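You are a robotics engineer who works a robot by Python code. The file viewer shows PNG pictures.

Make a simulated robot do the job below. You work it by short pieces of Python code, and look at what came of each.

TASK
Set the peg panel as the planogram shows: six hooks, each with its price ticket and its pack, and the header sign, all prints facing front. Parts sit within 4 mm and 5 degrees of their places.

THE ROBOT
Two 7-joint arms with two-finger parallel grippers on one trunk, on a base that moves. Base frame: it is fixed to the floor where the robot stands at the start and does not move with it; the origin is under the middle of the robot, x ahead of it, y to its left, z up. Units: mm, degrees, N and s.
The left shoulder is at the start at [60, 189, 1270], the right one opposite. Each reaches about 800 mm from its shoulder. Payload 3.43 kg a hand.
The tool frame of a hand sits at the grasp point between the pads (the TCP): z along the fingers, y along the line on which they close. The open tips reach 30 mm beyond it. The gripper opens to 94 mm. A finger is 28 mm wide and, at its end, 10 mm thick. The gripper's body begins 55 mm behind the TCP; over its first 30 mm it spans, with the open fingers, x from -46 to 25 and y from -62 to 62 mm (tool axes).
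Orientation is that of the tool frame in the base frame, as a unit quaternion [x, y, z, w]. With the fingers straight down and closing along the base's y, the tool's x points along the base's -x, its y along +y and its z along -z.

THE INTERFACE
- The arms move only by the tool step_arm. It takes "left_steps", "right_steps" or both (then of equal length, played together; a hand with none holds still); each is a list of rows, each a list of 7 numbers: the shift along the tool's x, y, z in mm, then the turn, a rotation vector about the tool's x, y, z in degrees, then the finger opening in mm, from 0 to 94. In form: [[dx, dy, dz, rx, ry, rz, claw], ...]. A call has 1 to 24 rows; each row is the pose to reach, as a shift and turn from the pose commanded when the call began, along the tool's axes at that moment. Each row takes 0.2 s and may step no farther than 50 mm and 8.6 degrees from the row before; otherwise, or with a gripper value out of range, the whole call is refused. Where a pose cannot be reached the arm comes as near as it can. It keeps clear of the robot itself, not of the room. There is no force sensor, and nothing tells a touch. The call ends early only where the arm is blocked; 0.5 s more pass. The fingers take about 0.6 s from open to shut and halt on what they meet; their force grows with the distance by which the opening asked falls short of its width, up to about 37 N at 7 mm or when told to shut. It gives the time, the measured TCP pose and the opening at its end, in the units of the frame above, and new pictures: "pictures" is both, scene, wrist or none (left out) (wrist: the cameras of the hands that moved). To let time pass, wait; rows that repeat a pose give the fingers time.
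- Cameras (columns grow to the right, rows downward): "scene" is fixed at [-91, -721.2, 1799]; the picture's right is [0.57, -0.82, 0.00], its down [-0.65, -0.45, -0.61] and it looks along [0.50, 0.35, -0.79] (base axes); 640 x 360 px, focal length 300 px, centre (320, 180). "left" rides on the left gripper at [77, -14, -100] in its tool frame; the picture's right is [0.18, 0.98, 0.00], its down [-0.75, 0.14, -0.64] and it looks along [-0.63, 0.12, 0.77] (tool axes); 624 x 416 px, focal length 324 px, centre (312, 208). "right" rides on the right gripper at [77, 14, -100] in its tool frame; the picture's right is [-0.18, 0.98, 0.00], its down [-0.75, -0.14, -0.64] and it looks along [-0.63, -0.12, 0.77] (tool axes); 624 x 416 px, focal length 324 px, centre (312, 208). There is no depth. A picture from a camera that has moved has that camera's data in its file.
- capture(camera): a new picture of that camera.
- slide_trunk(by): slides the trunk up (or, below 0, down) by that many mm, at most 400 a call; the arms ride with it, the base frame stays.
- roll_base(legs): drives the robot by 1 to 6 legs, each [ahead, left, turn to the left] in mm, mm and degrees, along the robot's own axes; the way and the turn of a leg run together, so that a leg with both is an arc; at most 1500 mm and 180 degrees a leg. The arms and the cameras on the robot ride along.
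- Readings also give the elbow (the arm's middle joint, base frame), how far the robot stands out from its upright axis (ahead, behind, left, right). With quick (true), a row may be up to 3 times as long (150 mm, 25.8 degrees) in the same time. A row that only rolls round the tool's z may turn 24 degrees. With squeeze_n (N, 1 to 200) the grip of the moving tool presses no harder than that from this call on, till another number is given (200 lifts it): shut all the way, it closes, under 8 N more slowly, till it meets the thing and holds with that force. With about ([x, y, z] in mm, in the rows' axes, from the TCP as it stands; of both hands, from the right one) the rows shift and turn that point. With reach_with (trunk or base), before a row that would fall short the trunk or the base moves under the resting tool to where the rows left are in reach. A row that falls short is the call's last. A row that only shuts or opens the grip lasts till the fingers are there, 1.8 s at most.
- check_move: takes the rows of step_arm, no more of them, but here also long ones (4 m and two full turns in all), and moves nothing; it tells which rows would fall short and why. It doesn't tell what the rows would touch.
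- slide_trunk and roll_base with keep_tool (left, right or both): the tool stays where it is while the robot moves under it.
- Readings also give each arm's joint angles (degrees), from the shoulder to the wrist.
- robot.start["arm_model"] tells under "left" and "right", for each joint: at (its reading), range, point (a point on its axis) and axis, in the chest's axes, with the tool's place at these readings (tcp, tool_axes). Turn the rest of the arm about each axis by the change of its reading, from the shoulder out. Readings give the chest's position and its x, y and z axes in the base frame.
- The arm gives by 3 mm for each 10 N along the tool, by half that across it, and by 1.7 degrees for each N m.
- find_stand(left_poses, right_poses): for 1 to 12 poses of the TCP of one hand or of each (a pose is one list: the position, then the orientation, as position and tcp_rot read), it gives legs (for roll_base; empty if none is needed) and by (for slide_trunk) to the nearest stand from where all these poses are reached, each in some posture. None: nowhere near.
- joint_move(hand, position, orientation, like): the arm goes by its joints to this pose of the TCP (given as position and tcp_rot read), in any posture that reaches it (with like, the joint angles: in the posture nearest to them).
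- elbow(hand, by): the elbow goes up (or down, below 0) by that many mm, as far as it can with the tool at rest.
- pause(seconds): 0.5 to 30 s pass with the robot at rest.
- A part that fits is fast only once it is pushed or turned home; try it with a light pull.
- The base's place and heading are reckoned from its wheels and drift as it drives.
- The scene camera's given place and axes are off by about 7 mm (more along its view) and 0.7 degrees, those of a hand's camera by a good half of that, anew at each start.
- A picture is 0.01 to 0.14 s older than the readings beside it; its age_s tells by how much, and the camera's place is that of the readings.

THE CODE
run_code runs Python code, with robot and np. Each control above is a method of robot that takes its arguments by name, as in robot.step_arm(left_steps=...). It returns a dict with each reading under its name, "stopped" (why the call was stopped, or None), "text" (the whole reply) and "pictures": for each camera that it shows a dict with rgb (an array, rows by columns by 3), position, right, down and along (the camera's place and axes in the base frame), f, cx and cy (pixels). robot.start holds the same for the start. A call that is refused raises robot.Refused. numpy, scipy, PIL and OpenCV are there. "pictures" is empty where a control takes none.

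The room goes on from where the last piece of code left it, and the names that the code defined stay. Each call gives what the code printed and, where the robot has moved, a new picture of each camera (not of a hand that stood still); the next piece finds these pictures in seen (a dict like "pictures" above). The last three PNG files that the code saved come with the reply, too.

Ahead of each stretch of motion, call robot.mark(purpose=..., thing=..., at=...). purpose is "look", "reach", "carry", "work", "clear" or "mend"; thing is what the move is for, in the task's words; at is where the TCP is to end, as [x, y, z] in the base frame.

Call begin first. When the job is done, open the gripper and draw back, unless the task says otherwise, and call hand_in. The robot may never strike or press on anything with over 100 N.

Request:
begin()

```text
The code runs in /workdir/runs/start0.
t: 0.0
left_position: [406.3, 72.8, 1225.0]
left_tcp_rot: [0.001, 1.0, 0.0, -0.001]
left_grip_width: 94.2
left_joint angles: [-18.6, 15.9, 2.5, 107.7, 0.0, 53.8, 18.6]
left_elbow: [179.4, 149.0, 1565.9]
right_position: [302.4, -177.4, 1256.9]
right_tcp_rot: [0.0, 1.0, 0.0, 0.0]
right_grip_width: 94.2
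right_joint angles: [-3.0, -5.9, -0.6, 131.5, 0.0, 55.0, 3.0]
right_elbow: [57.0, -187.9, 1585.7]
trunk travel left (down, up): [-842.0, 148.0]
robot x, y, heading: [1.3, -1.8, -0.2]
stands out: [457.0, 230.0, 271.0, 258.0]
chest position: [1.8, -1.2, 1270.3]
chest axes: [[1.0, 0.0, -0.0009], [0.0, 1.0, 0.0003], [0.0009, -0.0003, 1.0]]
at 0 s; pictures: scene, right, left
```

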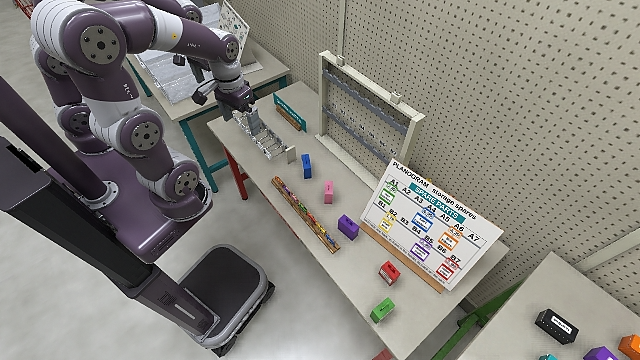

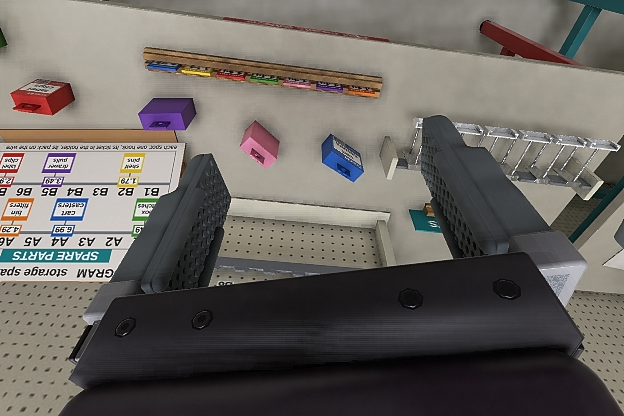

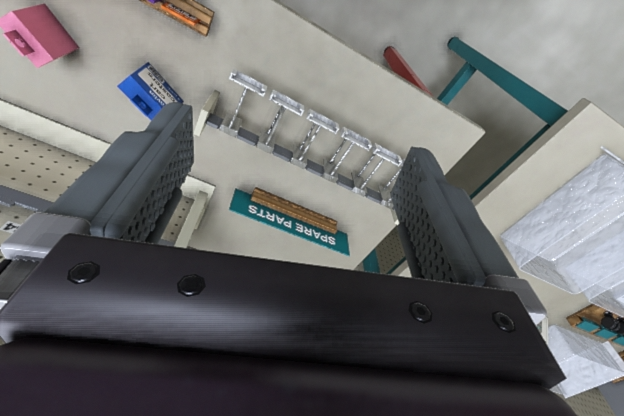

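```python
import numpy as np, cv2, os, json
from PIL import Image
print(robot.start.keys())
for k,v in robot.start.items():
    if k not in('pictures','text'): print(k, v)
P=robot.start['pictures']
for k,p in P.items():
    print(k,{a:b for a,b in p.items() if a!='rgb'}, p['rgb'].shape)
def crop(p,box,s,name):
    im=p['rgb'] if isinstance(p,dict) else p
    x0,y0,x1,y1=box
    c=cv2.resize(np.ascontiguousarray(im[y0:y1,x0:x1]).astype(np.uint8),None,fx=s,fy=s,interpolation=cv2.INTER_CUBIC)
    Image.fromarray(c).save(name)
crop(P['scene'],(200,30,520,340),4,'a.png')
crop(P['scene'],(350,150,510,300),8,'b.png')
crop(P['right'],(0,0,624,300),2.5,'c.png')
print(os.getcwd())
```

```text
dict_keys(['stopped', 'text', 't', 'left_position', 'left_tcp_rot', 'left_grip_width', 'left_joint angles', 'left_elbow', 'right_position', 'right_tcp_rot', 'right_grip_width', 'right_joint angles', 'right_elbow', 'trunk travel left (down, up)', 'robot x, y, heading', 'stands out', 'chest position', 'chest axes', 'pictures', 'arm_model'])
stopped None
t 0.0
left_position [406.3, 72.8, 1225.0]
left_tcp_rot [0.001, 1.0, 0.0, -0.001]
left_grip_width 94.2
left_joint angles [-18.6, 15.9, 2.5, 107.7, 0.0, 53.8, 18.6]
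left_elbow [179.4, 149.0, 1565.9]
right_position [302.4, -177.4, 1256.9]
right_tcp_rot [0.0, 1.0, 0.0, 0.0]
right_grip_width 94.2
right_joint angles [-3.0, -5.9, -0.6, 131.5, 0.0, 55.0, 3.0]
right_elbow [57.0, -187.9, 1585.7]
trunk travel left (down, up) [-842.0, 148.0]
robot x, y, heading [1.3, -1.8, -0.2]
stands out [457.0, 230.0, 271.0, 258.0]
chest position [1.8, -1.2, 1270.3]
chest axes [[1.0, 0.0, -0.0009], [0.0, 1.0, 0.0003], [0.0009, -0.0003, 1.0]]
arm_model {'left': {'at': [-18.56, 15.9, 2.54, 107.73, -0.01, 53.83, 18.56], 'range': [[-129.0, 129.0], [-18.0, 155.0], [-26.0, 95.0], [2.0, 147.0], [-164.0, 164.0], [-115.0, 55.0], [-172.0, 172.0]], 'point': [[59.0, 189.2, -99.6], [58.9, 189.2, 0.4], [100.0, 175.4, 153.1], [178.7, 149.0, 292.8], [264.3, 120.2, 269.9], [405.2, 72.9, 161.5], [405.3, 72.9, 91.5]], 'axis': [[-0.0009, 0.0003, 1.0], [0.3183, 0.948, 0.0], [0.3183, 0.948, 0.0], [0.3183, 0.948, 0.0], [-0.7659, 0.2572, 0.5893], [0.3184, 0.948, 0.0001], [-0.001, 0.0002, 1.0]], 'slides': [False, False, False, False, False, False, False], 'tcp': [405.4, 72.9, -43.5], 'tool_axes': [[-1.0, 0.0, -0.001], [0.0, 1.0, -0.0002], [0.001, -0.0002, -1.0]]}, 'right': {'at': [-2.97, -5.89, -0.6, 131.48, 0.0, 55.0, 2.97], 'range': [[-129.0, 129.0], [-18.0, 155.0], [-26.0, 95.0], [2.0, 147.0], [-164.0, 164.0], [-115.0, 55.0], [-172.0, 172.0]], 'point': [[59.0, -188.5, -99.5], [58.9, -188.5, 0.5], [42.5, -189.3, 158.4], [58.9, -188.4, 320.1], [149.6, -183.7, 298.9], [300.1, -175.9, 193.6], [300.2, -175.9, 123.6]], 'axis': [[0.0009, -0.0003, -1.0], [-0.0518, 0.9987, -0.0003], [-0.0518, 0.9987, -0.0003], [-0.0518, 0.9987, -0.0003], [0.8186, 0.0423, -0.5728], [-0.0519, 0.9987, -0.0004], [0.0009, -0.0003, -1.0]], 'slides': [False, False, False, False, False, False, False], 'tcp': [300.3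, -176.0, -11.4], 'tool_axes': [[-1.0, -0.0001, -0.0009], [-0.0001, 1.0, -0.0003], [0.0009, -0.0003, -1.0]]}}
scene {'position': array([ -91. , -721.2, 1799. ]), 'right': array([ 0.5685, -0.8227,  0.    ]), 'down': array([-0.6522, -0.4507, -0.6095]), 'along': array([ 0.5014,  0.3465, -0.7928]), 'f': 299.6, 'cx': 320.0, 'cy': 180.0, 'age_s': 0.044} (360, 640, 3)
right {'position': array([ 225.9, -162.6, 1356. ]), 'right': array([1.856e-01, 9.826e-01, 1.000e-04]), 'down': array([ 0.7546, -0.1426,  0.6405]), 'along': array([ 0.6294, -0.1188, -0.7679]), 'f': 324.0, 'cx': 312.0, 'cy': 208.0, 'age_s': 0.042} (416, 624, 3)
left {'position': array([ 331. ,   58.6, 1325.4]), 'right': array([-1.833e-01,  9.830e-01,  4.000e-04]), 'down': array([0.7537, 0.1403, 0.6421]), 'along': array([ 0.6312,  0.118 , -0.7666]), 'f': 324.0, 'cx': 312.0, 'cy': 208.0, 'age_s': 0.048} (416, 624, 3)
/workdir/runs/start0
at 0 s; pictures: a.png, b.png, c.png
```

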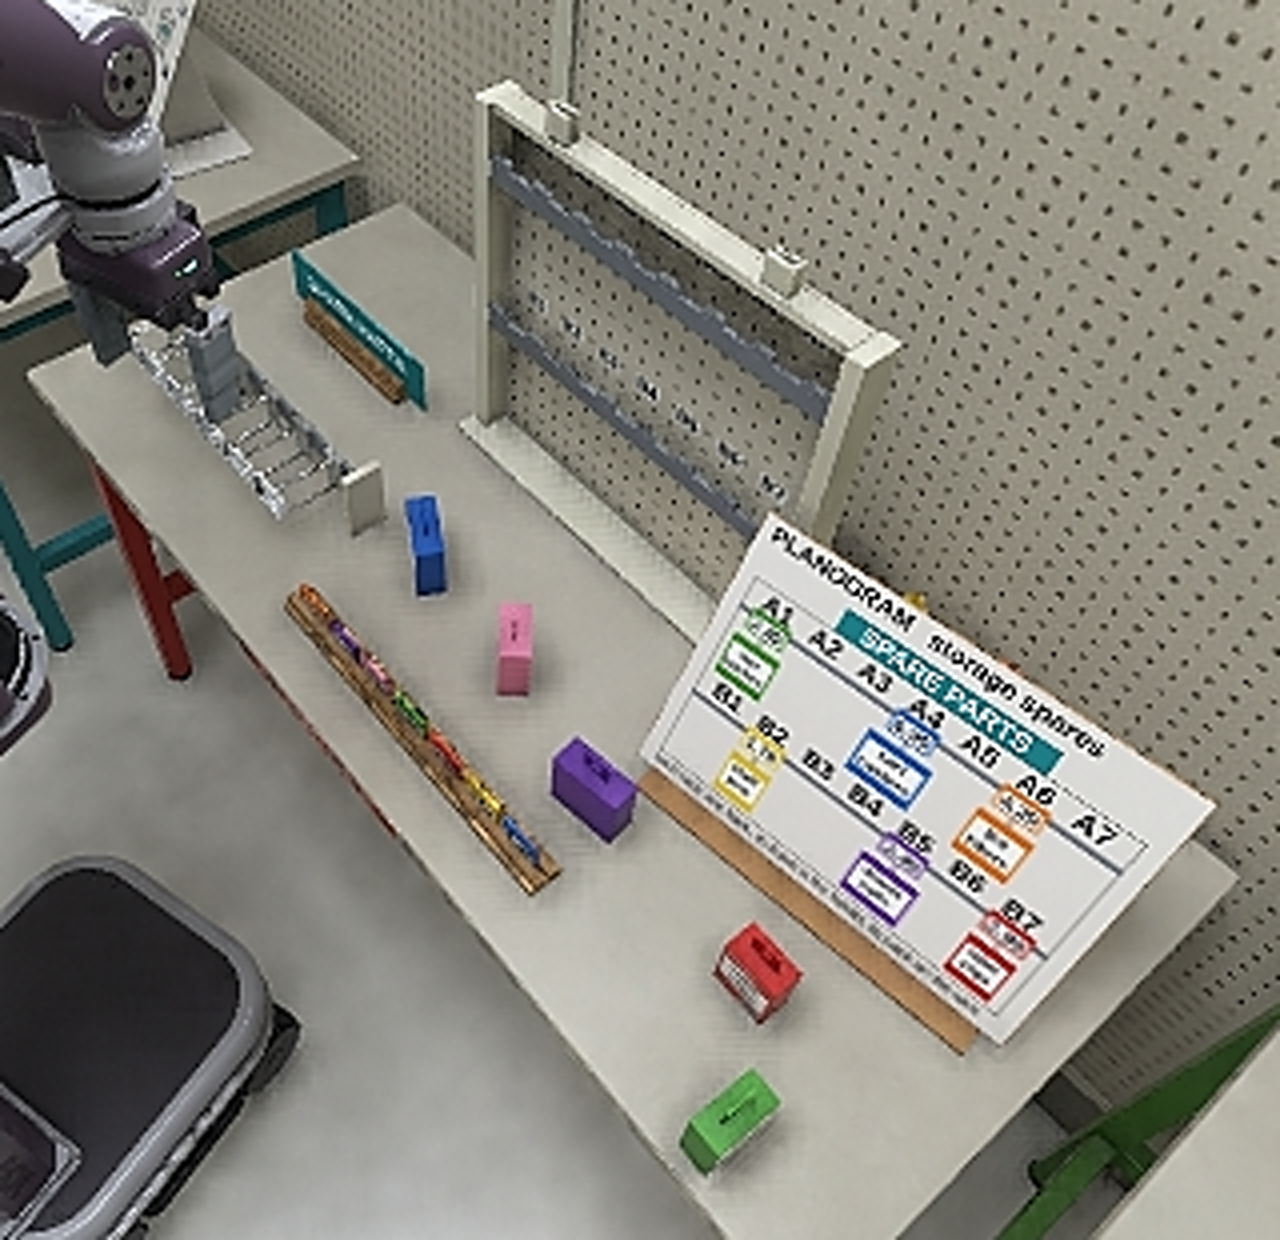

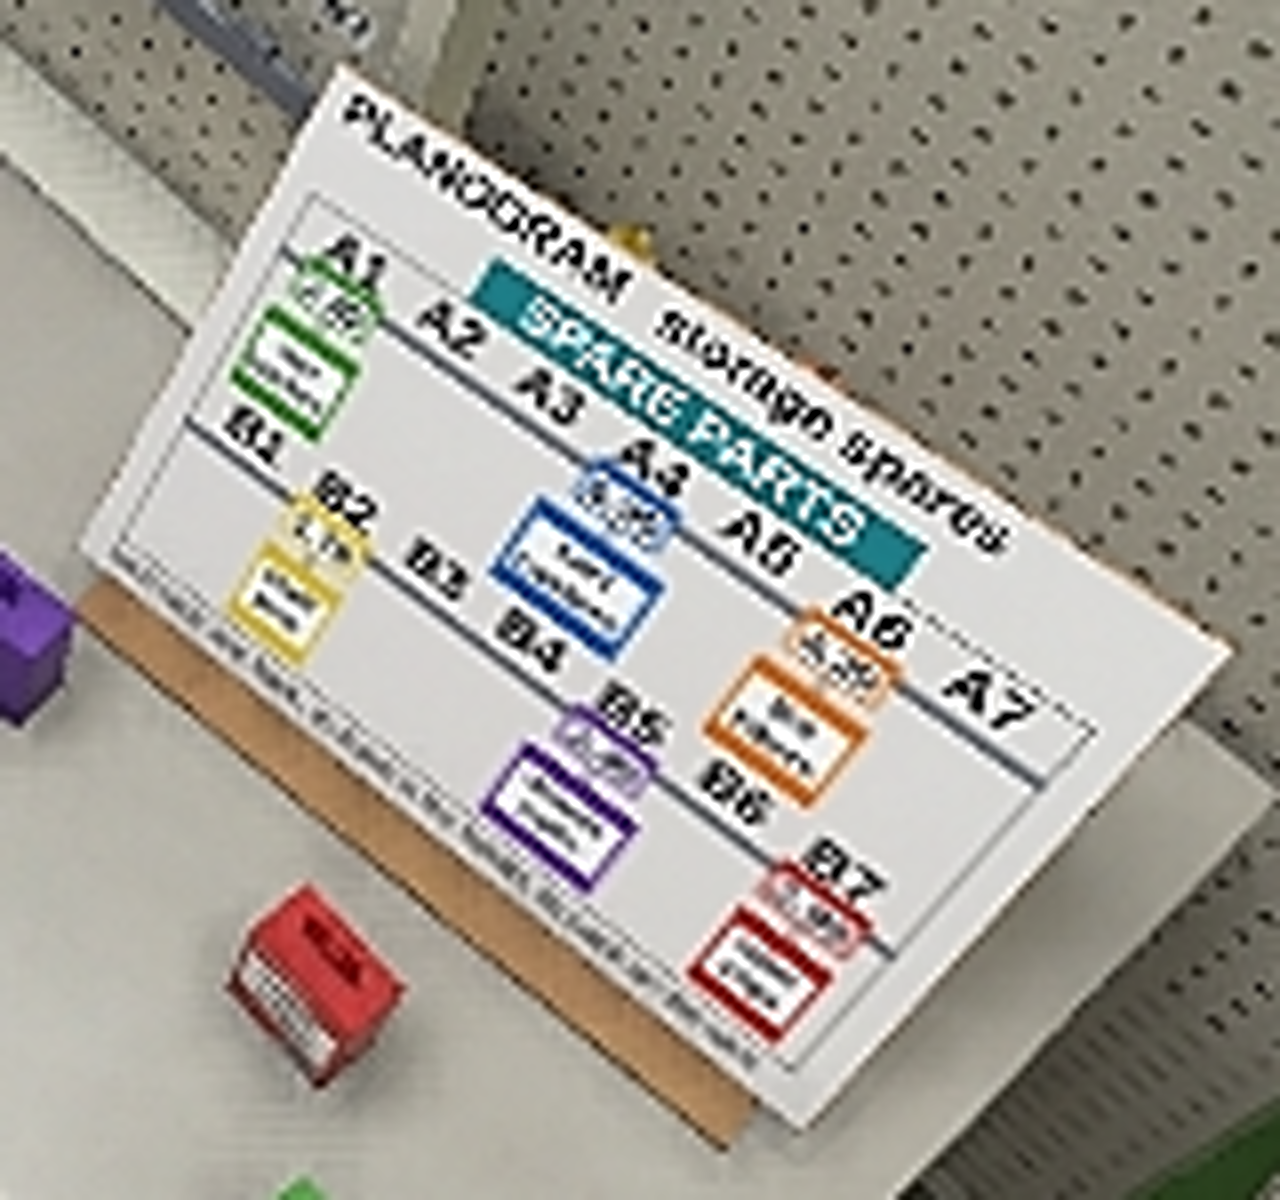

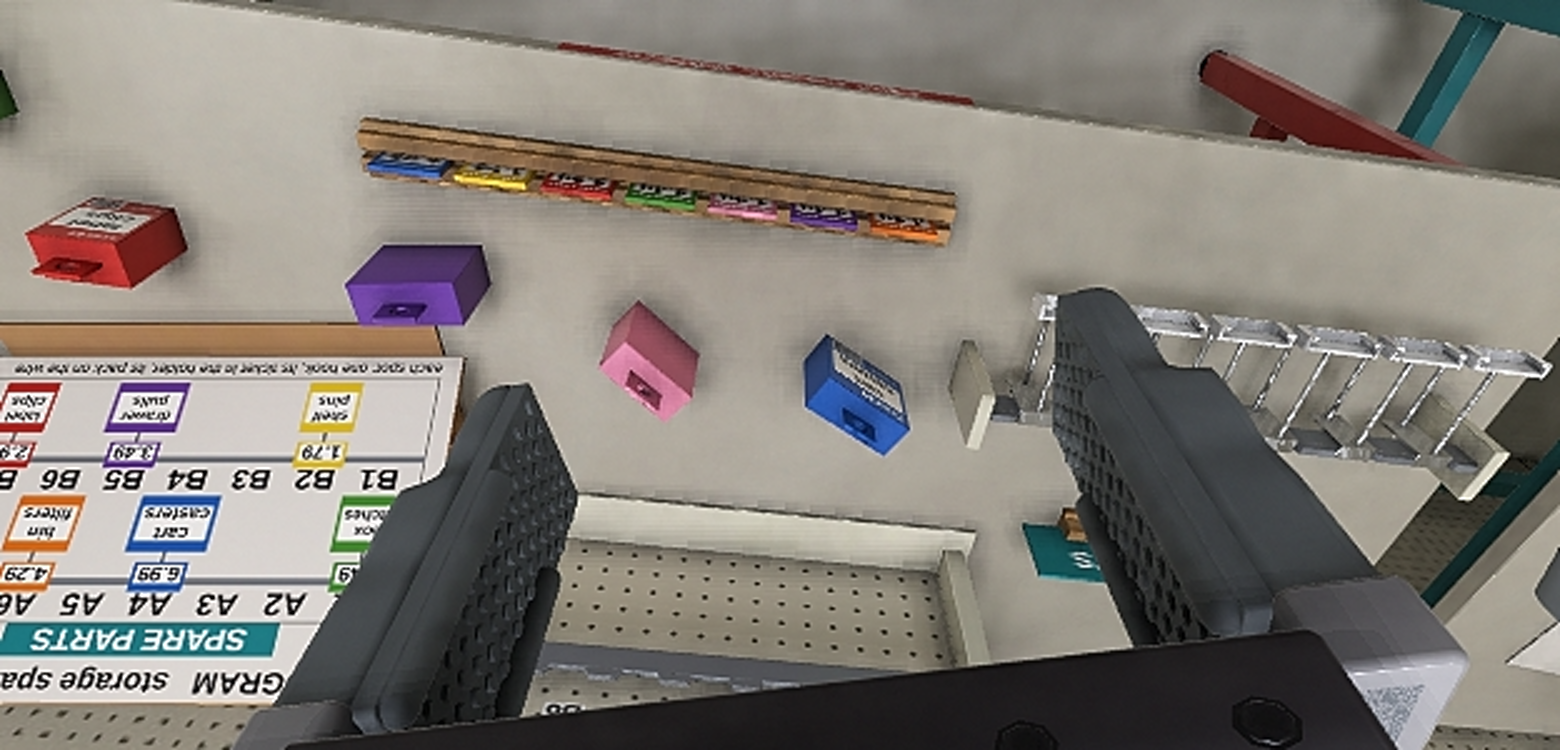

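```python
def cropr(p,box,s,name,rot=True):
    im=p['rgb'] if isinstance(p,dict) else p
    x0,y0,x1,y1=box
    c=cv2.resize(np.ascontiguousarray(im[y0:y1,x0:x1]).astype(np.uint8),None,fx=s,fy=s,interpolation=cv2.INTER_CUBIC)
    if rot: c=c[::-1,::-1]
    Image.fromarray(np.ascontiguousarray(c)).save(name)
cropr(P['left'],(180,50,420,270),6,'a.png')
cropr(P['right'],(380,100,624,240),6,'b.png')
crop(P['scene'],(300,40,440,190),9,'c.png')
```

```text
at 0 s; pictures: a.png, b.png, c.png
```

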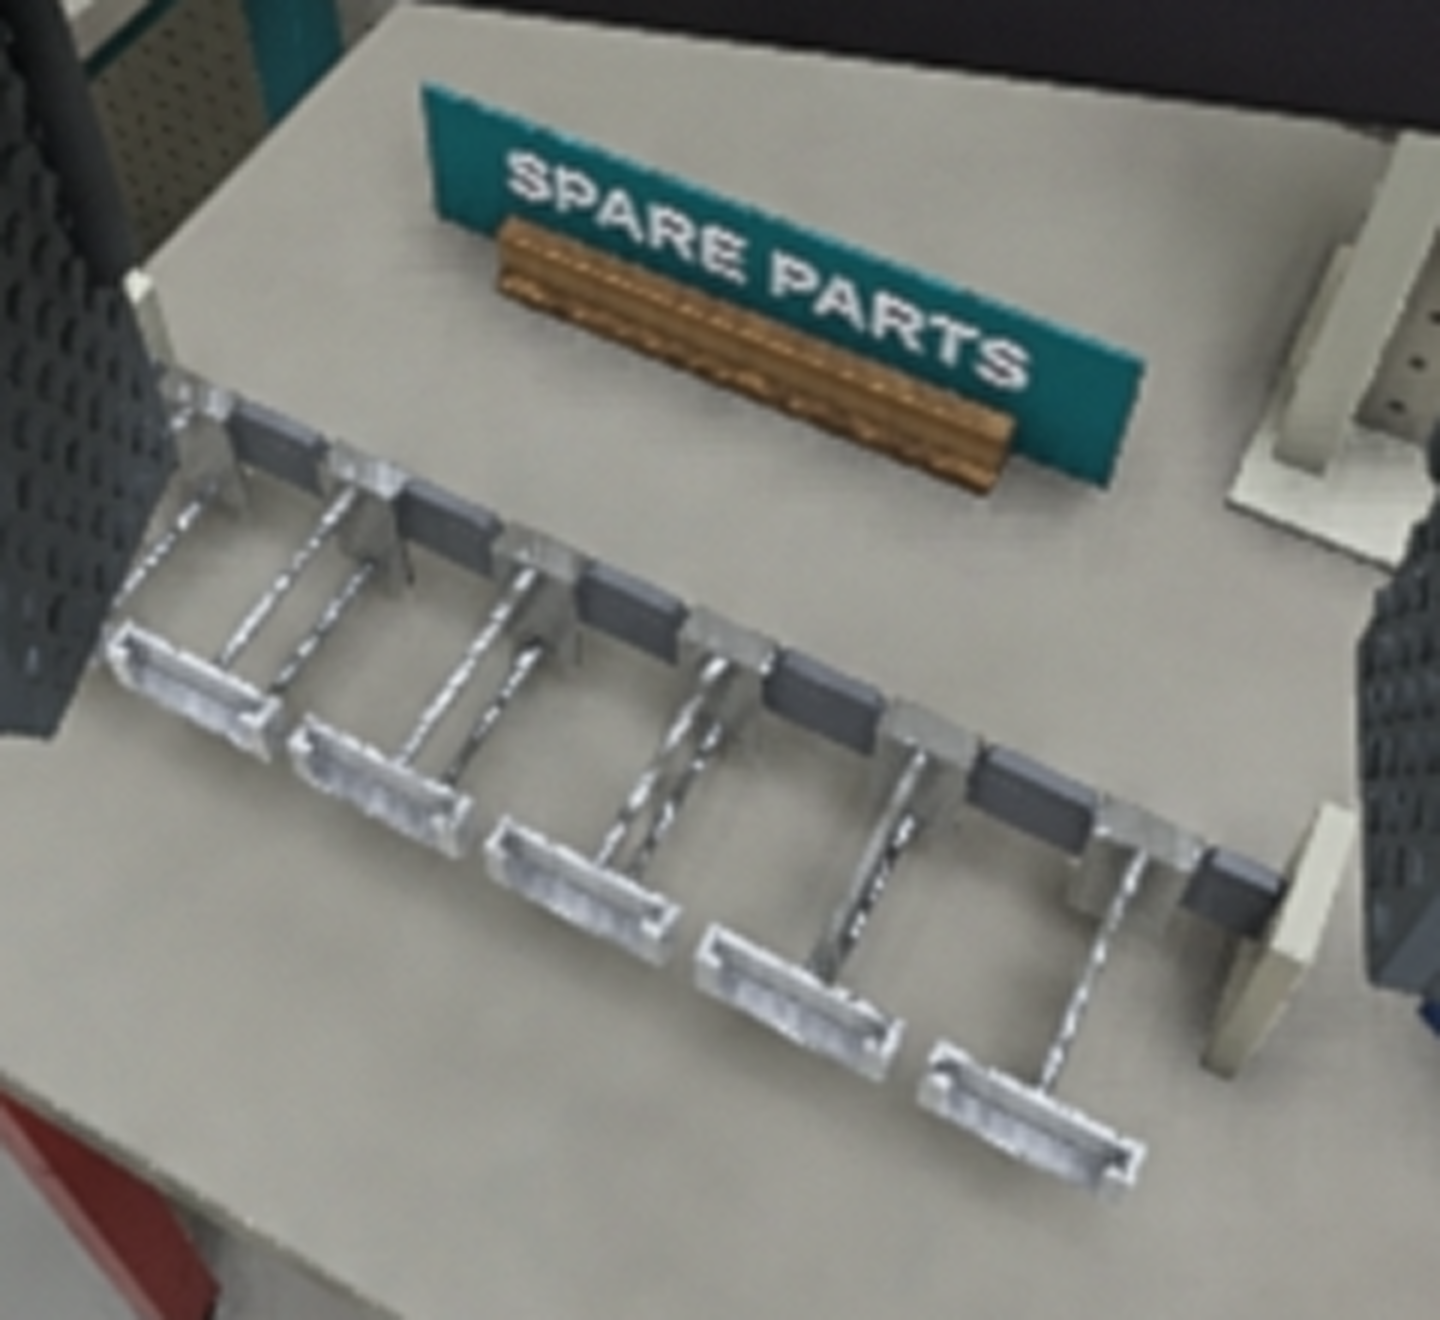

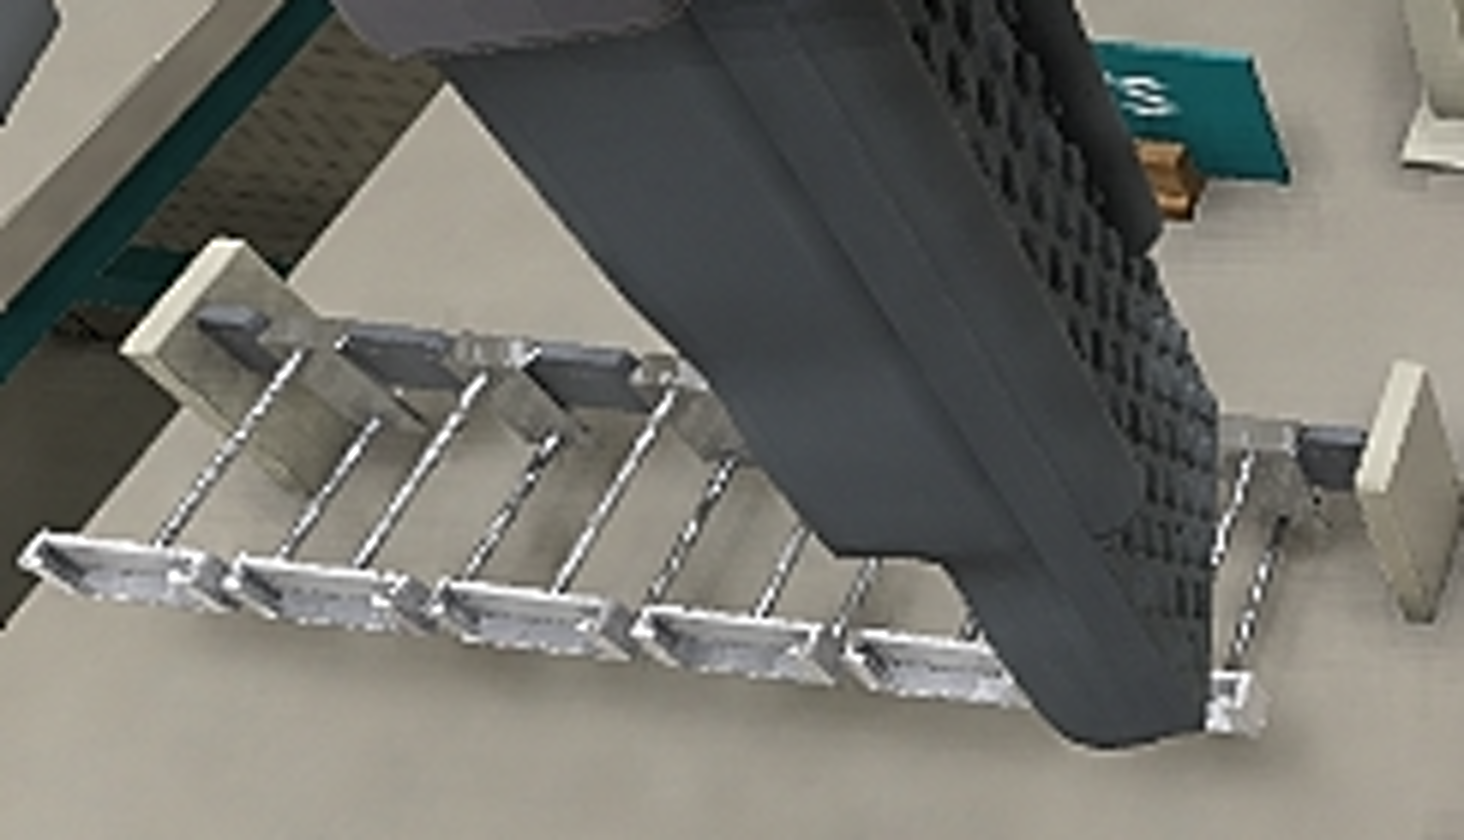

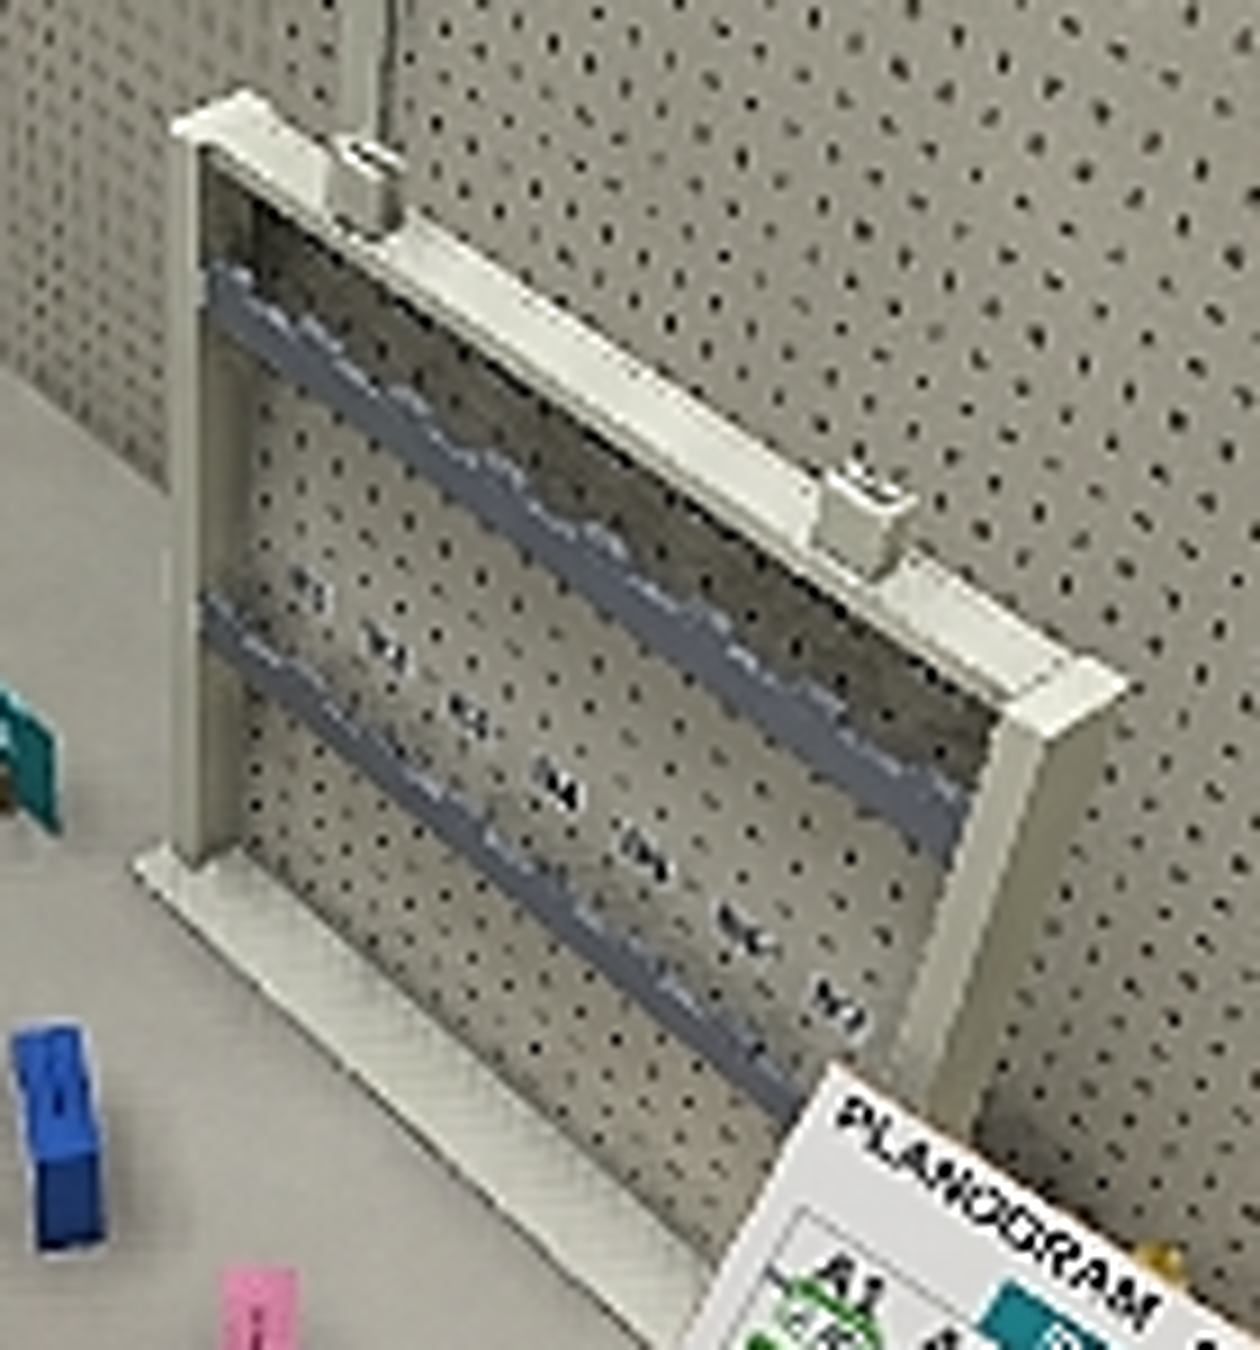

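```python
from scipy.spatial.transform import Rotation as Rot
from scipy.optimize import least_squares
np.set_printoptions(precision=2,suppress=True,linewidth=150)
def ray(p,uv):
    d=p['along']+p['right']*(uv[0]-p['cx'])/p['f']+p['down']*(uv[1]-p['cy'])/p['f']
    return np.array(p['position'],float), d/np.linalg.norm(d)
def proj(p,X):
    X=np.asarray(X,float); d=X-p['position']
    z=d@p['along']
    return np.stack([p['cx']+p['f']*(d@p['right'])/z, p['cy']+p['f']*(d@p['down'])/z],-1)
def tri(*obs):
    A=np.zeros((3,3));b=np.zeros(3)
    for p,uv in obs:
        o,d=ray(p,uv);M=np.eye(3)-np.outer(d,d);A+=M;b+=M@o
    X=np.linalg.solve(A,b)
    return X,[np.round(proj(p,X)-uv,1).tolist() for p,uv in obs]
def onp(p,uv,ax,val):
    o,d=ray(p,uv);return o+d*(val-o[ax])/d[ax]
S,L,R_=P['scene'],P['left'],P['right']
# helpers for pixel from crops (edge-based coordinates)
def fc(box,s,xy): return (box[0]+xy[0]/s, box[1]+xy[1]/s)
def fcr(box,s,xy): return (box[2]-xy[0]/s, box[3]-xy[1]/s)
bs=(200,30,520,340); bl=(180,50,420,270); br=(380,100,624,240); bp=(300,40,440,190); br0=(0,0,624,300)
print('sign TL',tri((S,fc(bs,4,(295,250))),(L,fcr(bl,6,(422,84)))))
print('sign TR',tri((S,fc(bs,4,(424,372))),(L,fcr(bl,6,(1143,360))),(R_,fcr(br,6,(1253,58)))))
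print('sign BR',tri((S,fc(bs,4,(426,410))),(L,fcr(bl,6,(1108,490))),(R_,fcr(br,6,(1290,183)))))
print('panel foot FL',tri((S,fc(bp,9,(133,868))),(L,fcr(bl,6,(1228,500))),(R_,fcr(br,6,(1402,162)))))
print('rack R post front bottom',tri((S,fc(bs,4,(354,535))),(L,fcr(bl,6,(1228,1078))),(R_,fcr(br,6,(1412,620)))))
print('table FL corner',tri((S,fc(bs,4,(28,373))),(L,(485,131))))
print('ticket rail',tri((S,fc(bs,4,(530,893))),(R_,fc(br0,2.5,(362,118)))))
print('ticket rail',tri((S,fc(bs,4,(286,602))),(R_,fc(br0,2.5,(955,194)))))
print('plano BL',tri((S,fc(bs,4,(640,752))),(R_,fc(br0,2.5,(464,358)))))
```

```text
sign TL (array([881.01, 251.68, 811.74]), [[0.1, -0.2], [-0.0, -0.6]])
sign TR (array([789.81, -27.56, 806.97]), [[-0.3, -0.6], [1.6, -1.6], [-2.1, 0.9]])
sign BR (array([786.23, -27.23, 739.92]), [[-0.7, 0.3], [1.7, -0.4], [-2.2, 2.1]])
panel foot FL (array([795.35, -72.64, 731.93]), [[-0.6, 0.1], [1.9, -0.6], [-2.3, 1.7]])
rack R post front bottom (array([577.79, -71.77, 729.11]), [[-1.3, -0.1], [2.5, 1.0], [-4.3, 1.6]])
table FL corner (array([563.39, 460.15, 720.52]), [[0.1, -0.0], [0.3, -0.3]])
ticket rail (array([ 323.02, -489.03,  721.27]), [[-0.9, 0.8], [0.2, 2.6]])
ticket rail (array([457.23, -70.82, 722.28]), [[-0.9, 0.7], [-0.6, 2.9]])
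plano BL (array([ 516.97, -498.94,  722.27]), [[-0.5, 0.7], [0.2, 1.7]])
at 0 s; pictures: none, as the robot has not moved
```

```python
TH=np.radians(-18.0)
def Tm(th): return np.array([[np.cos(th),-np.sin(th),0],[np.sin(th),np.cos(th),0],[0,0,1]])
RT=Tm(TH)
def W(u): return np.asarray(u,float)@RT.T
def U(x): return np.asarray(x,float)@RT
def ortho(p,O,ex,ey,w,h,s):
    # O: top-left point, ex, ey unit vectors; s px/mm
    xs,ys=np.meshgrid((np.arange(int(w*s))+.5)/s,(np.arange(int(h*s))+.5)/s)
    X=np.asarray(O,float)+xs[...,None]*np.asarray(ex)+ys[...,None]*np.asarray(ey)
    uv=proj(p,X)-0.5
    return cv2.remap(np.ascontiguousarray(p['rgb']).astype(np.uint8),uv[...,0].astype(np.float32),uv[...,1].astype(np.float32),cv2.INTER_CUBIC)
def plan(p,z,u0,u1,v0,v1,s,step=100):
    im=ortho(p,W([u1,v1,z]),W([0,-1,0]),W([-1,0,0]),v1-v0,u1-u0,s).copy()
    for u in np.arange(np.ceil(u0/step)*step,u1,step):
        y=int((u1-u)*s);cv2.line(im,(0,y),(12,y),(255,0,0),1);cv2.putText(im,'%d'%u,(14,y+4),0,0.45,(255,0,0),1)
        for v in np.arange(np.ceil(v0/step)*step,v1,step):
            cv2.drawMarker(im,(int((v1-v)*s),y),(255,0,0),cv2.MARKER_CROSS,7,1)
    for v in np.arange(np.ceil(v0/step)*step,v1,step):
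        x=int((v1-v)*s);cv2.line(im,(x,0),(x,12),(255,0,0),1);cv2.putText(im,'%d'%v,(x-14,26),0,0.45,(255,0,0),1)
    return im
def save(im,n): Image.fromarray(np.ascontiguousarray(im)).save(n)
save(plan(S,725,250,1150,-1050,750,0.9),'a.png')
save(plan(R_,725,250,1150,-1050,750,0.9),'b.png')
for n,uv in [('yellow',(429,180)),('orange',(452,196))]:
    for z in (790,810,900,1000): print(n,z,U(onp(S,uv,2,z)))
for n,xy in [('plTL',(770,515)),('plTR',(1216,805)),('plBR',(1000,1043)),('plBL',(640,752))]:
    print(n,[U(onp(S,fc(bs,4,xy),2,z)) for z in (730,900,950,1000)])
```

```text
yellow 790 [ 975.01 -378.37  790.  ]
yellow 810 [ 958.39 -385.02  810.  ]
yellow 900 [ 883.58 -414.96  900.  ]
yellow 1000 [ 800.46 -448.23 1000.  ]
orange 790 [ 985.13 -489.69  790.  ]
orange 810 [ 968.31 -494.14  810.  ]
orange 900 [ 892.6  -514.15  900.  ]
orange 1000 [ 808.47 -536.38 1000.  ]
plTL [array([ 986.67, -168.73,  730.  ]), array([ 851.44, -255.45,  900.  ]), array([ 811.67, -280.95,  950.  ]), array([ 771.9 , -306.46, 1000.  ])]
plTR [array([1060.69, -709.21,  730.  ]), array([ 913.69, -709.97,  900.  ]), array([ 870.45, -710.2 ,  950.  ]), array([ 827.22, -710.42, 1000.  ])]
plBR [array([ 700.05, -726.36,  730.  ]), array([ 610.4, -724.4,  900. ]), array([ 584.03, -723.82,  950.  ]), array([ 557.67, -723.24, 1000.  ])]
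plBL [array([ 646.06, -316.52,  730.  ]), array([ 565.  , -379.74,  900.  ]), array([ 541.16, -398.33,  950.  ]), array([ 517.32, -416.92, 1000.  ])]
at 0 s; pictures: a.png, b.png
```

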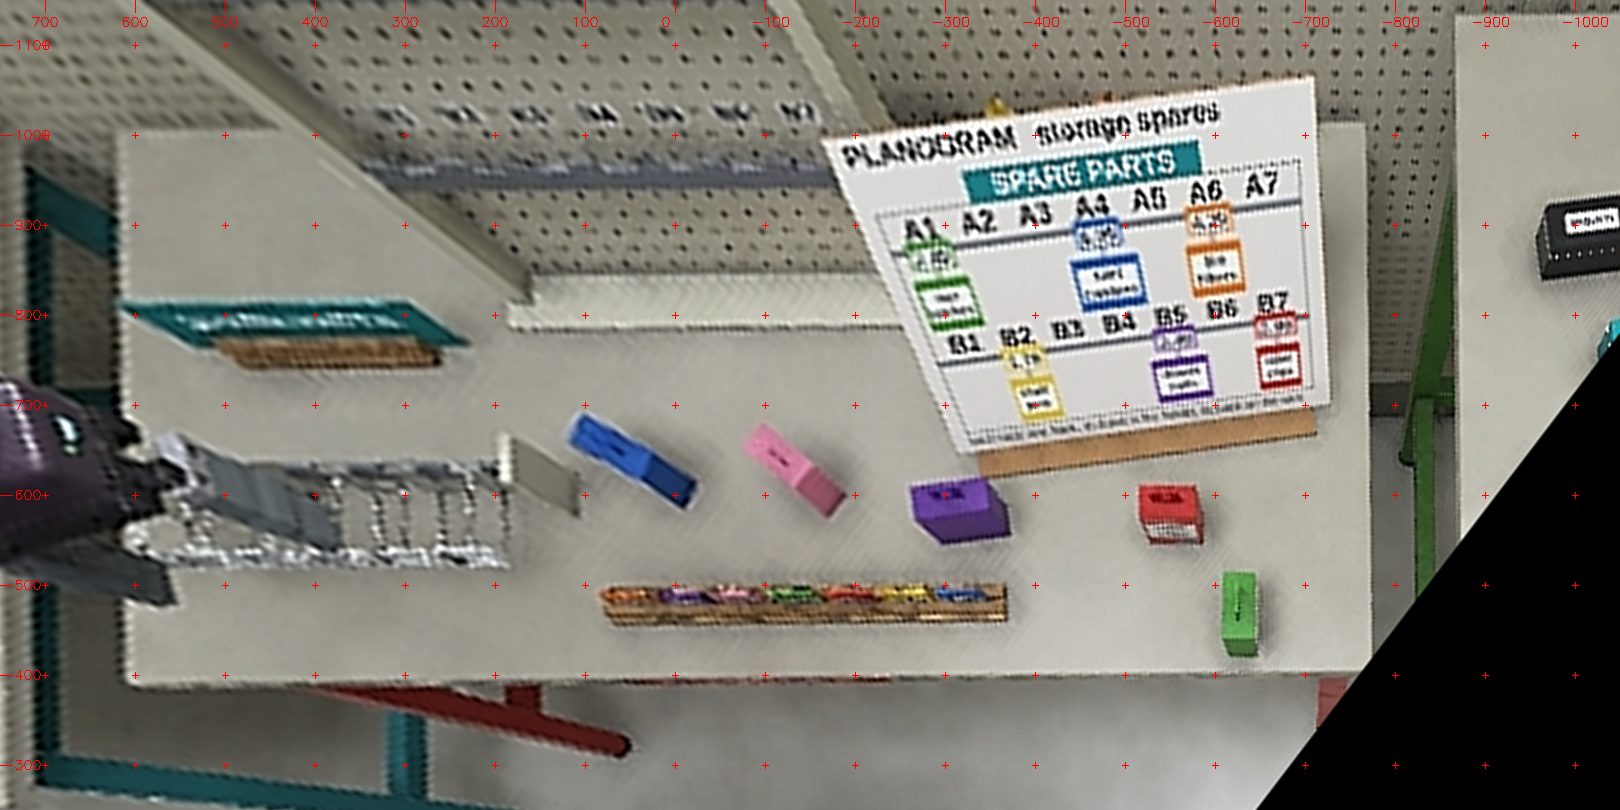

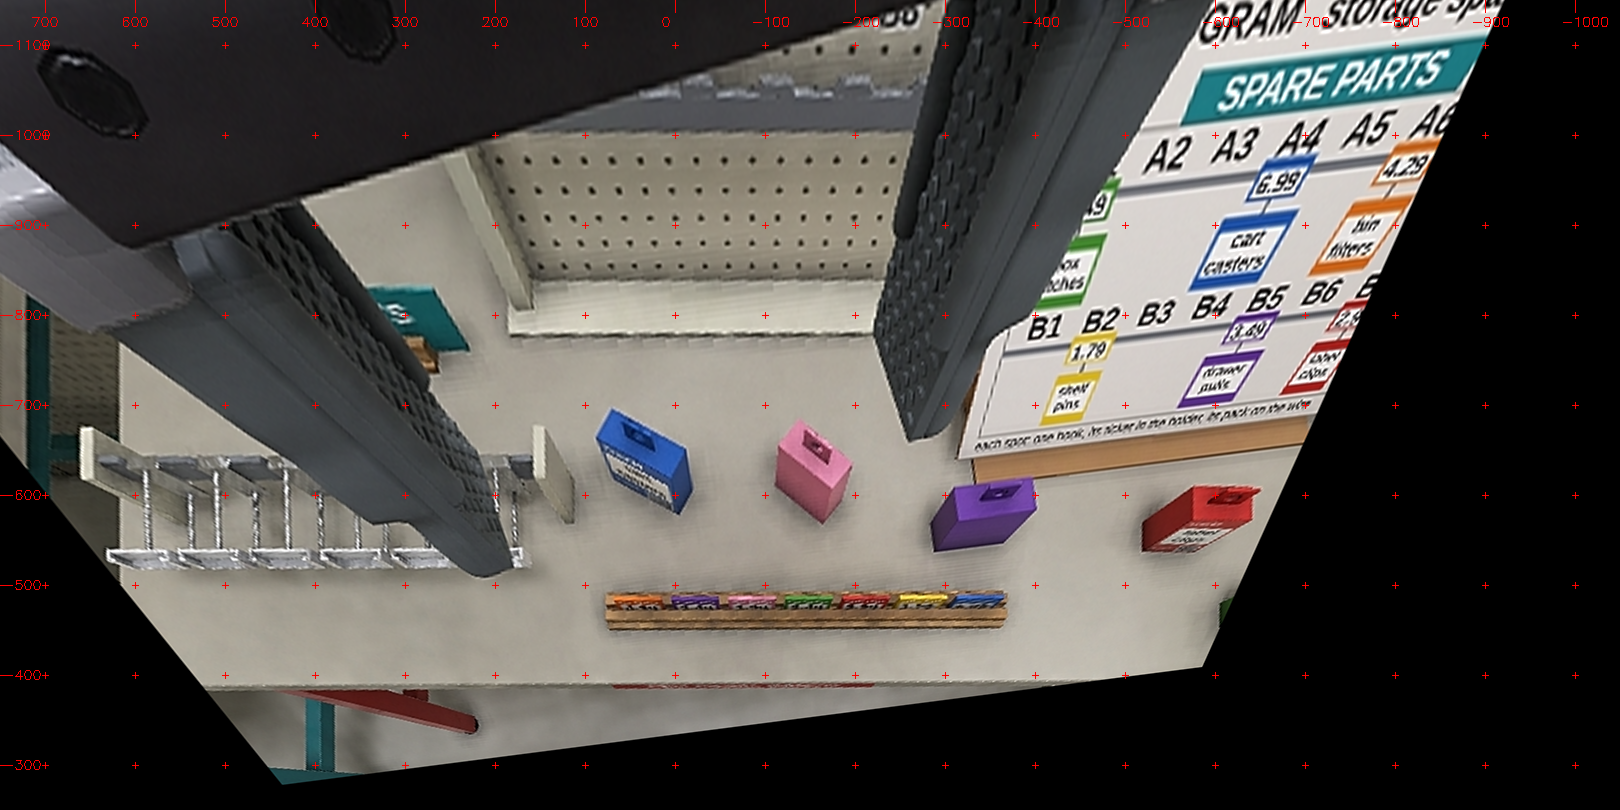

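```python
def onU(p,uv,ax,val):
    o,d=ray(p,uv);o=U(o);d=U(d);return o+d*(val-o[ax])/d[ax]
def front(p,u,v0,v1,z0,z1,s,step=50):
    im=ortho(p,W([u,v1,z1]),W([0,-1,0]),np.array([0,0,-1.]),v1-v0,z1-z0,s).copy()
    for z in np.arange(np.ceil(z0/step)*step,z1,step):
        y=int((z1-z)*s);cv2.line(im,(0,y),(12,y),(255,0,0),1);cv2.putText(im,'%d'%z,(14,y+4),0,0.45,(255,0,0),1)
        for v in np.arange(np.ceil(v0/step)*step,v1,step):
            cv2.drawMarker(im,(int((v1-v)*s),y),(255,0,0),cv2.MARKER_CROSS,7,1)
    for v in np.arange(np.ceil(v0/step)*step,v1,step):
        x=int((v1-v)*s);cv2.line(im,(x,0),(x,12),(255,0,0),1);cv2.putText(im,'%d'%v,(x-14,26),0,0.45,(255,0,0),1)
    return im
save(front(S,810,-350,250,700,1250,2),'a.png')
crop(S,(0,0,400,360),3.5,'b.png')
for uv in [(240,247),(267,275),(222,243),(276,290)]:
    print(uv,[onp(S,uv,2,z) for z in (0,150,250)])
print('table leg foot',U(onp(S,(244,199),2,0)),U(onp(R_,(484,28),2,0)))
```

```text
(240, 247) [array([303.51, 179.92,  -0.  ]), array([270.61, 104.79, 150.  ]), array([248.68,  54.7 , 250.  ])]
(267, 275) [array([262.98, -84.25,   0.  ]), array([ 233.47, -137.36,  150.  ]), array([ 213.79, -172.76,  250.  ])]
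(222, 243) [array([257.28, 296.19,   0.  ]), array([228.24, 211.36, 150.  ]), array([208.88, 154.81, 250.  ])]
(276, 290) [array([ 224.79, -187.04,    0.  ]), array([ 198.46, -231.57,  150.  ]), array([ 180.91, -261.27,  250.  ])]
table leg foot [434.12 580.8    0.  ] [439.63 583.53   0.  ]
at 0 s; pictures: a.png, b.png
```

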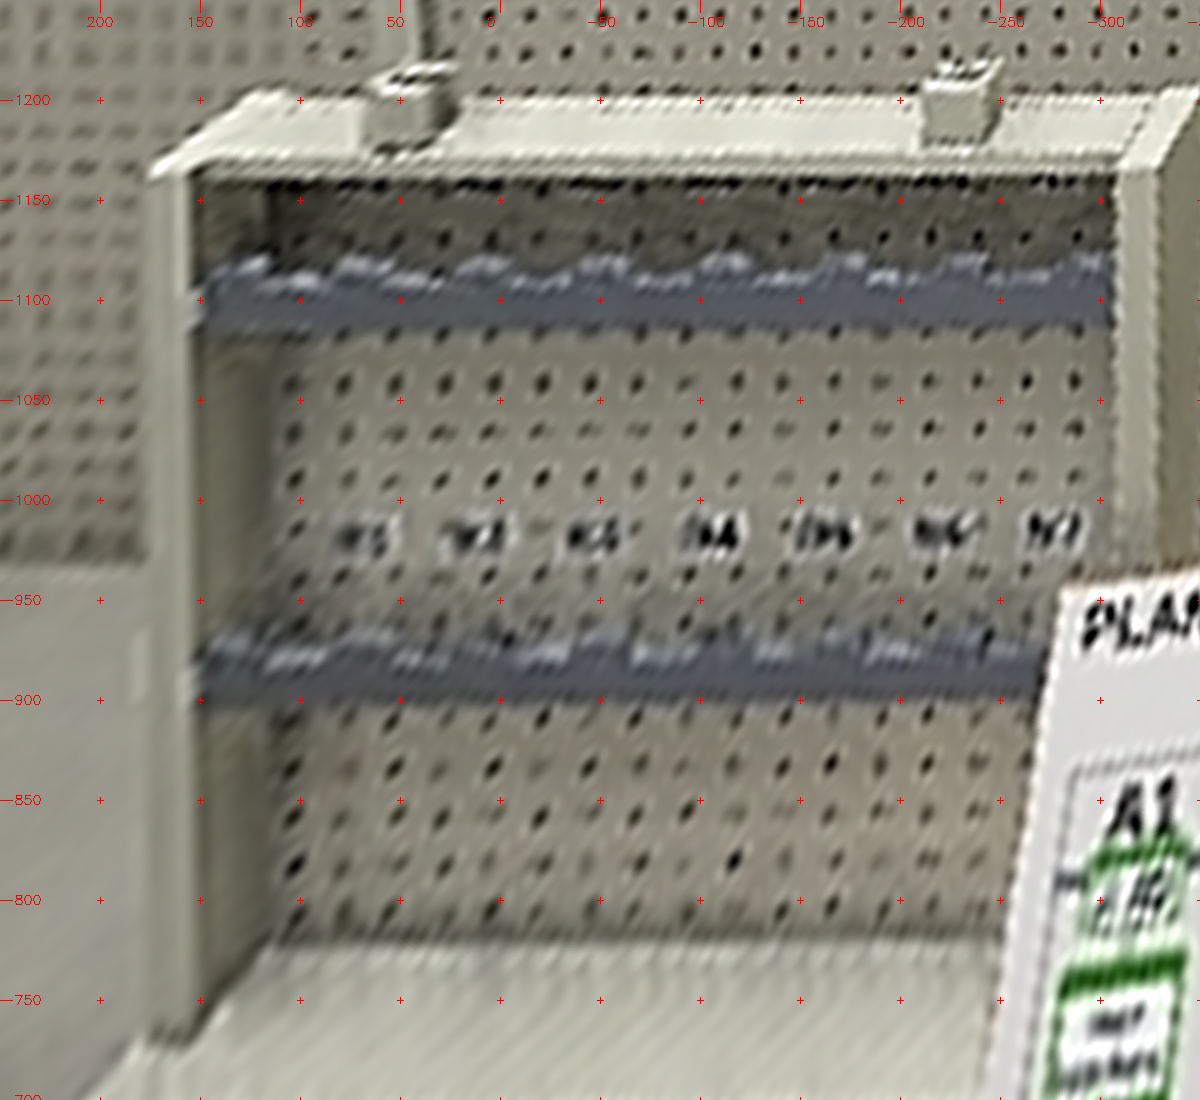

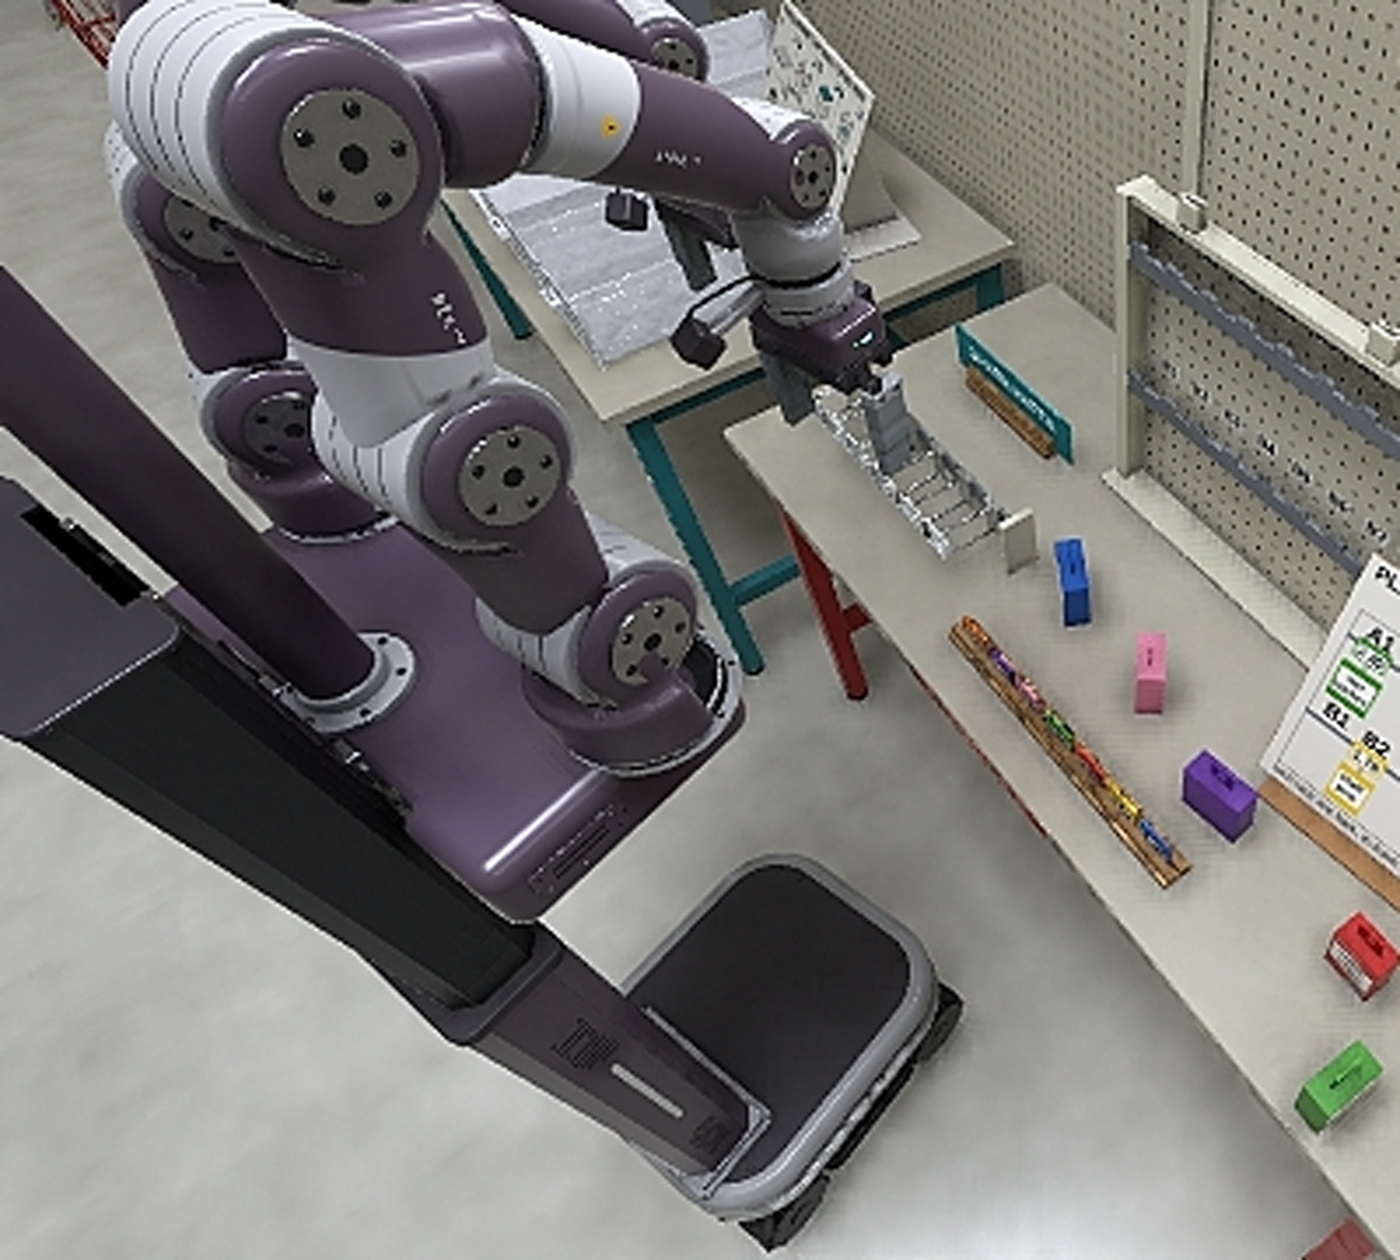

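```python
def t2(l,r): 
    X,e=tri((L,fcr(bl,6,l)),(R_,fcr(br,6,r)));return U(X),e
print('h2 up root',t2((350,495),(485,375)))
print('h2 up end',t2((222,665),(358,565)))
print('h2 low root',t2((370,570),(555,435)))
print('h3 up root',t2((530,570),(672,390)))
print('h3 up end',t2((403,760),(555,592)))
print('h3 low root',t2((533,650),(733,460)))
print('h6 up root',t2((1140,855),(1250,452)))
print('h2 holder TL',t2((120,628),(238,560)))
print('h2 holder TR',t2((282,700),(410,578)))
print('h3 holder TL',t2((300,722),(442,582)))
print('h3 holder TR',t2((470,805),(618,598)))
print('post top front',t2((1295,965),(1378,492)))
AM=robot.start['arm_model']
def fk(hand,q):
    m=AM[hand];T=np.eye(4);pts=[]
    for i in range(7):
        a=np.array(m['axis'][i]);a=a/np.linalg.norm(a);p=np.array(m['point'][i])
        pts.append(T[:3,:3]@p+T[:3,3])
        Ri=Rot.from_rotvec(a*np.radians(q[i]-m['at'][i])).as_matrix()
        Ti=np.eye(4);Ti[:3,:3]=Ri;Ti[:3,3]=p-Ri@p;T=T@Ti
    return T[:3,:3]@np.array(m['tcp'])+T[:3,3], T[:3,:3]@np.array(m['tool_axes']).T, pts
def ik(hand,p,Rm,q0=None):
    m=AM[hand];rg=np.array(m['range'])
    q0=np.clip(np.array(m['at'] if q0 is None else q0,float),rg[:,0]+.1,rg[:,1]-.1)
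    def f(q):
        pp,RR,_=fk(hand,q)
        return np.r_[pp-p,200*Rot.from_matrix(RR@Rm.T).as_rotvec(),0.003*(q-q0)]
    r=least_squares(f,q0,bounds=(rg[:,0],rg[:,1]),max_nfev=60)
    return r.x,np.linalg.norm(r.fun[:6])
print(fk('left',AM['left']['at'])[:2])
import inspect
print([a for a in dir(robot) if not a.startswith('_')])
```

```text
h2 up root (array([572.24, 417.85, 823.45]), [[0.6, -1.2], [-0.4, 1.3]])
h2 up end (array([502.22, 416.98, 821.73]), [[0.9, -1.4], [-0.6, 1.5]])
h2 low root (array([572.28, 414.62, 785.24]), [[0.3, -0.6], [-0.2, 0.7]])
h3 up root (array([573.76, 351.95, 825.16]), [[0.7, -1.4], [-0.4, 1.4]])
h3 up end (array([501.8 , 352.29, 820.67]), [[0.9, -1.5], [-0.6, 1.6]])
h3 low root (array([574.2 , 353.07, 779.19]), [[0.4, -0.8], [-0.2, 0.9]])
h6 up root (array([573.08, 154.86, 826.57]), [[0.5, -1.1], [-0.2, 1.1]])
h2 holder TL (array([495.97, 448.56, 827.87]), [[0.7, -1.1], [-0.6, 1.3]])
h2 holder TR (array([496.28, 389.39, 831.8 ]), [[1.0, -1.7], [-0.7, 1.9]])
h3 holder TL (array([496.81, 383.31, 826.36]), [[0.5, -0.8], [-0.4, 0.9]])
h3 holder TR (array([496.9 , 324.83, 829.46]), [[0.4, -0.8], [-0.3, 0.8]])
post top front (array([561.02, 108.41, 830.66]), [[0.4, -0.8], [-0.2, 0.8]])
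(array([405.4,  72.9, -43.5]), array([[-1.,  0.,  0.],
       [ 0.,  1., -0.],
       [-0., -0., -1.]]))
['Refused', 'start']
at 0 s; pictures: none, as the robot has not moved
```

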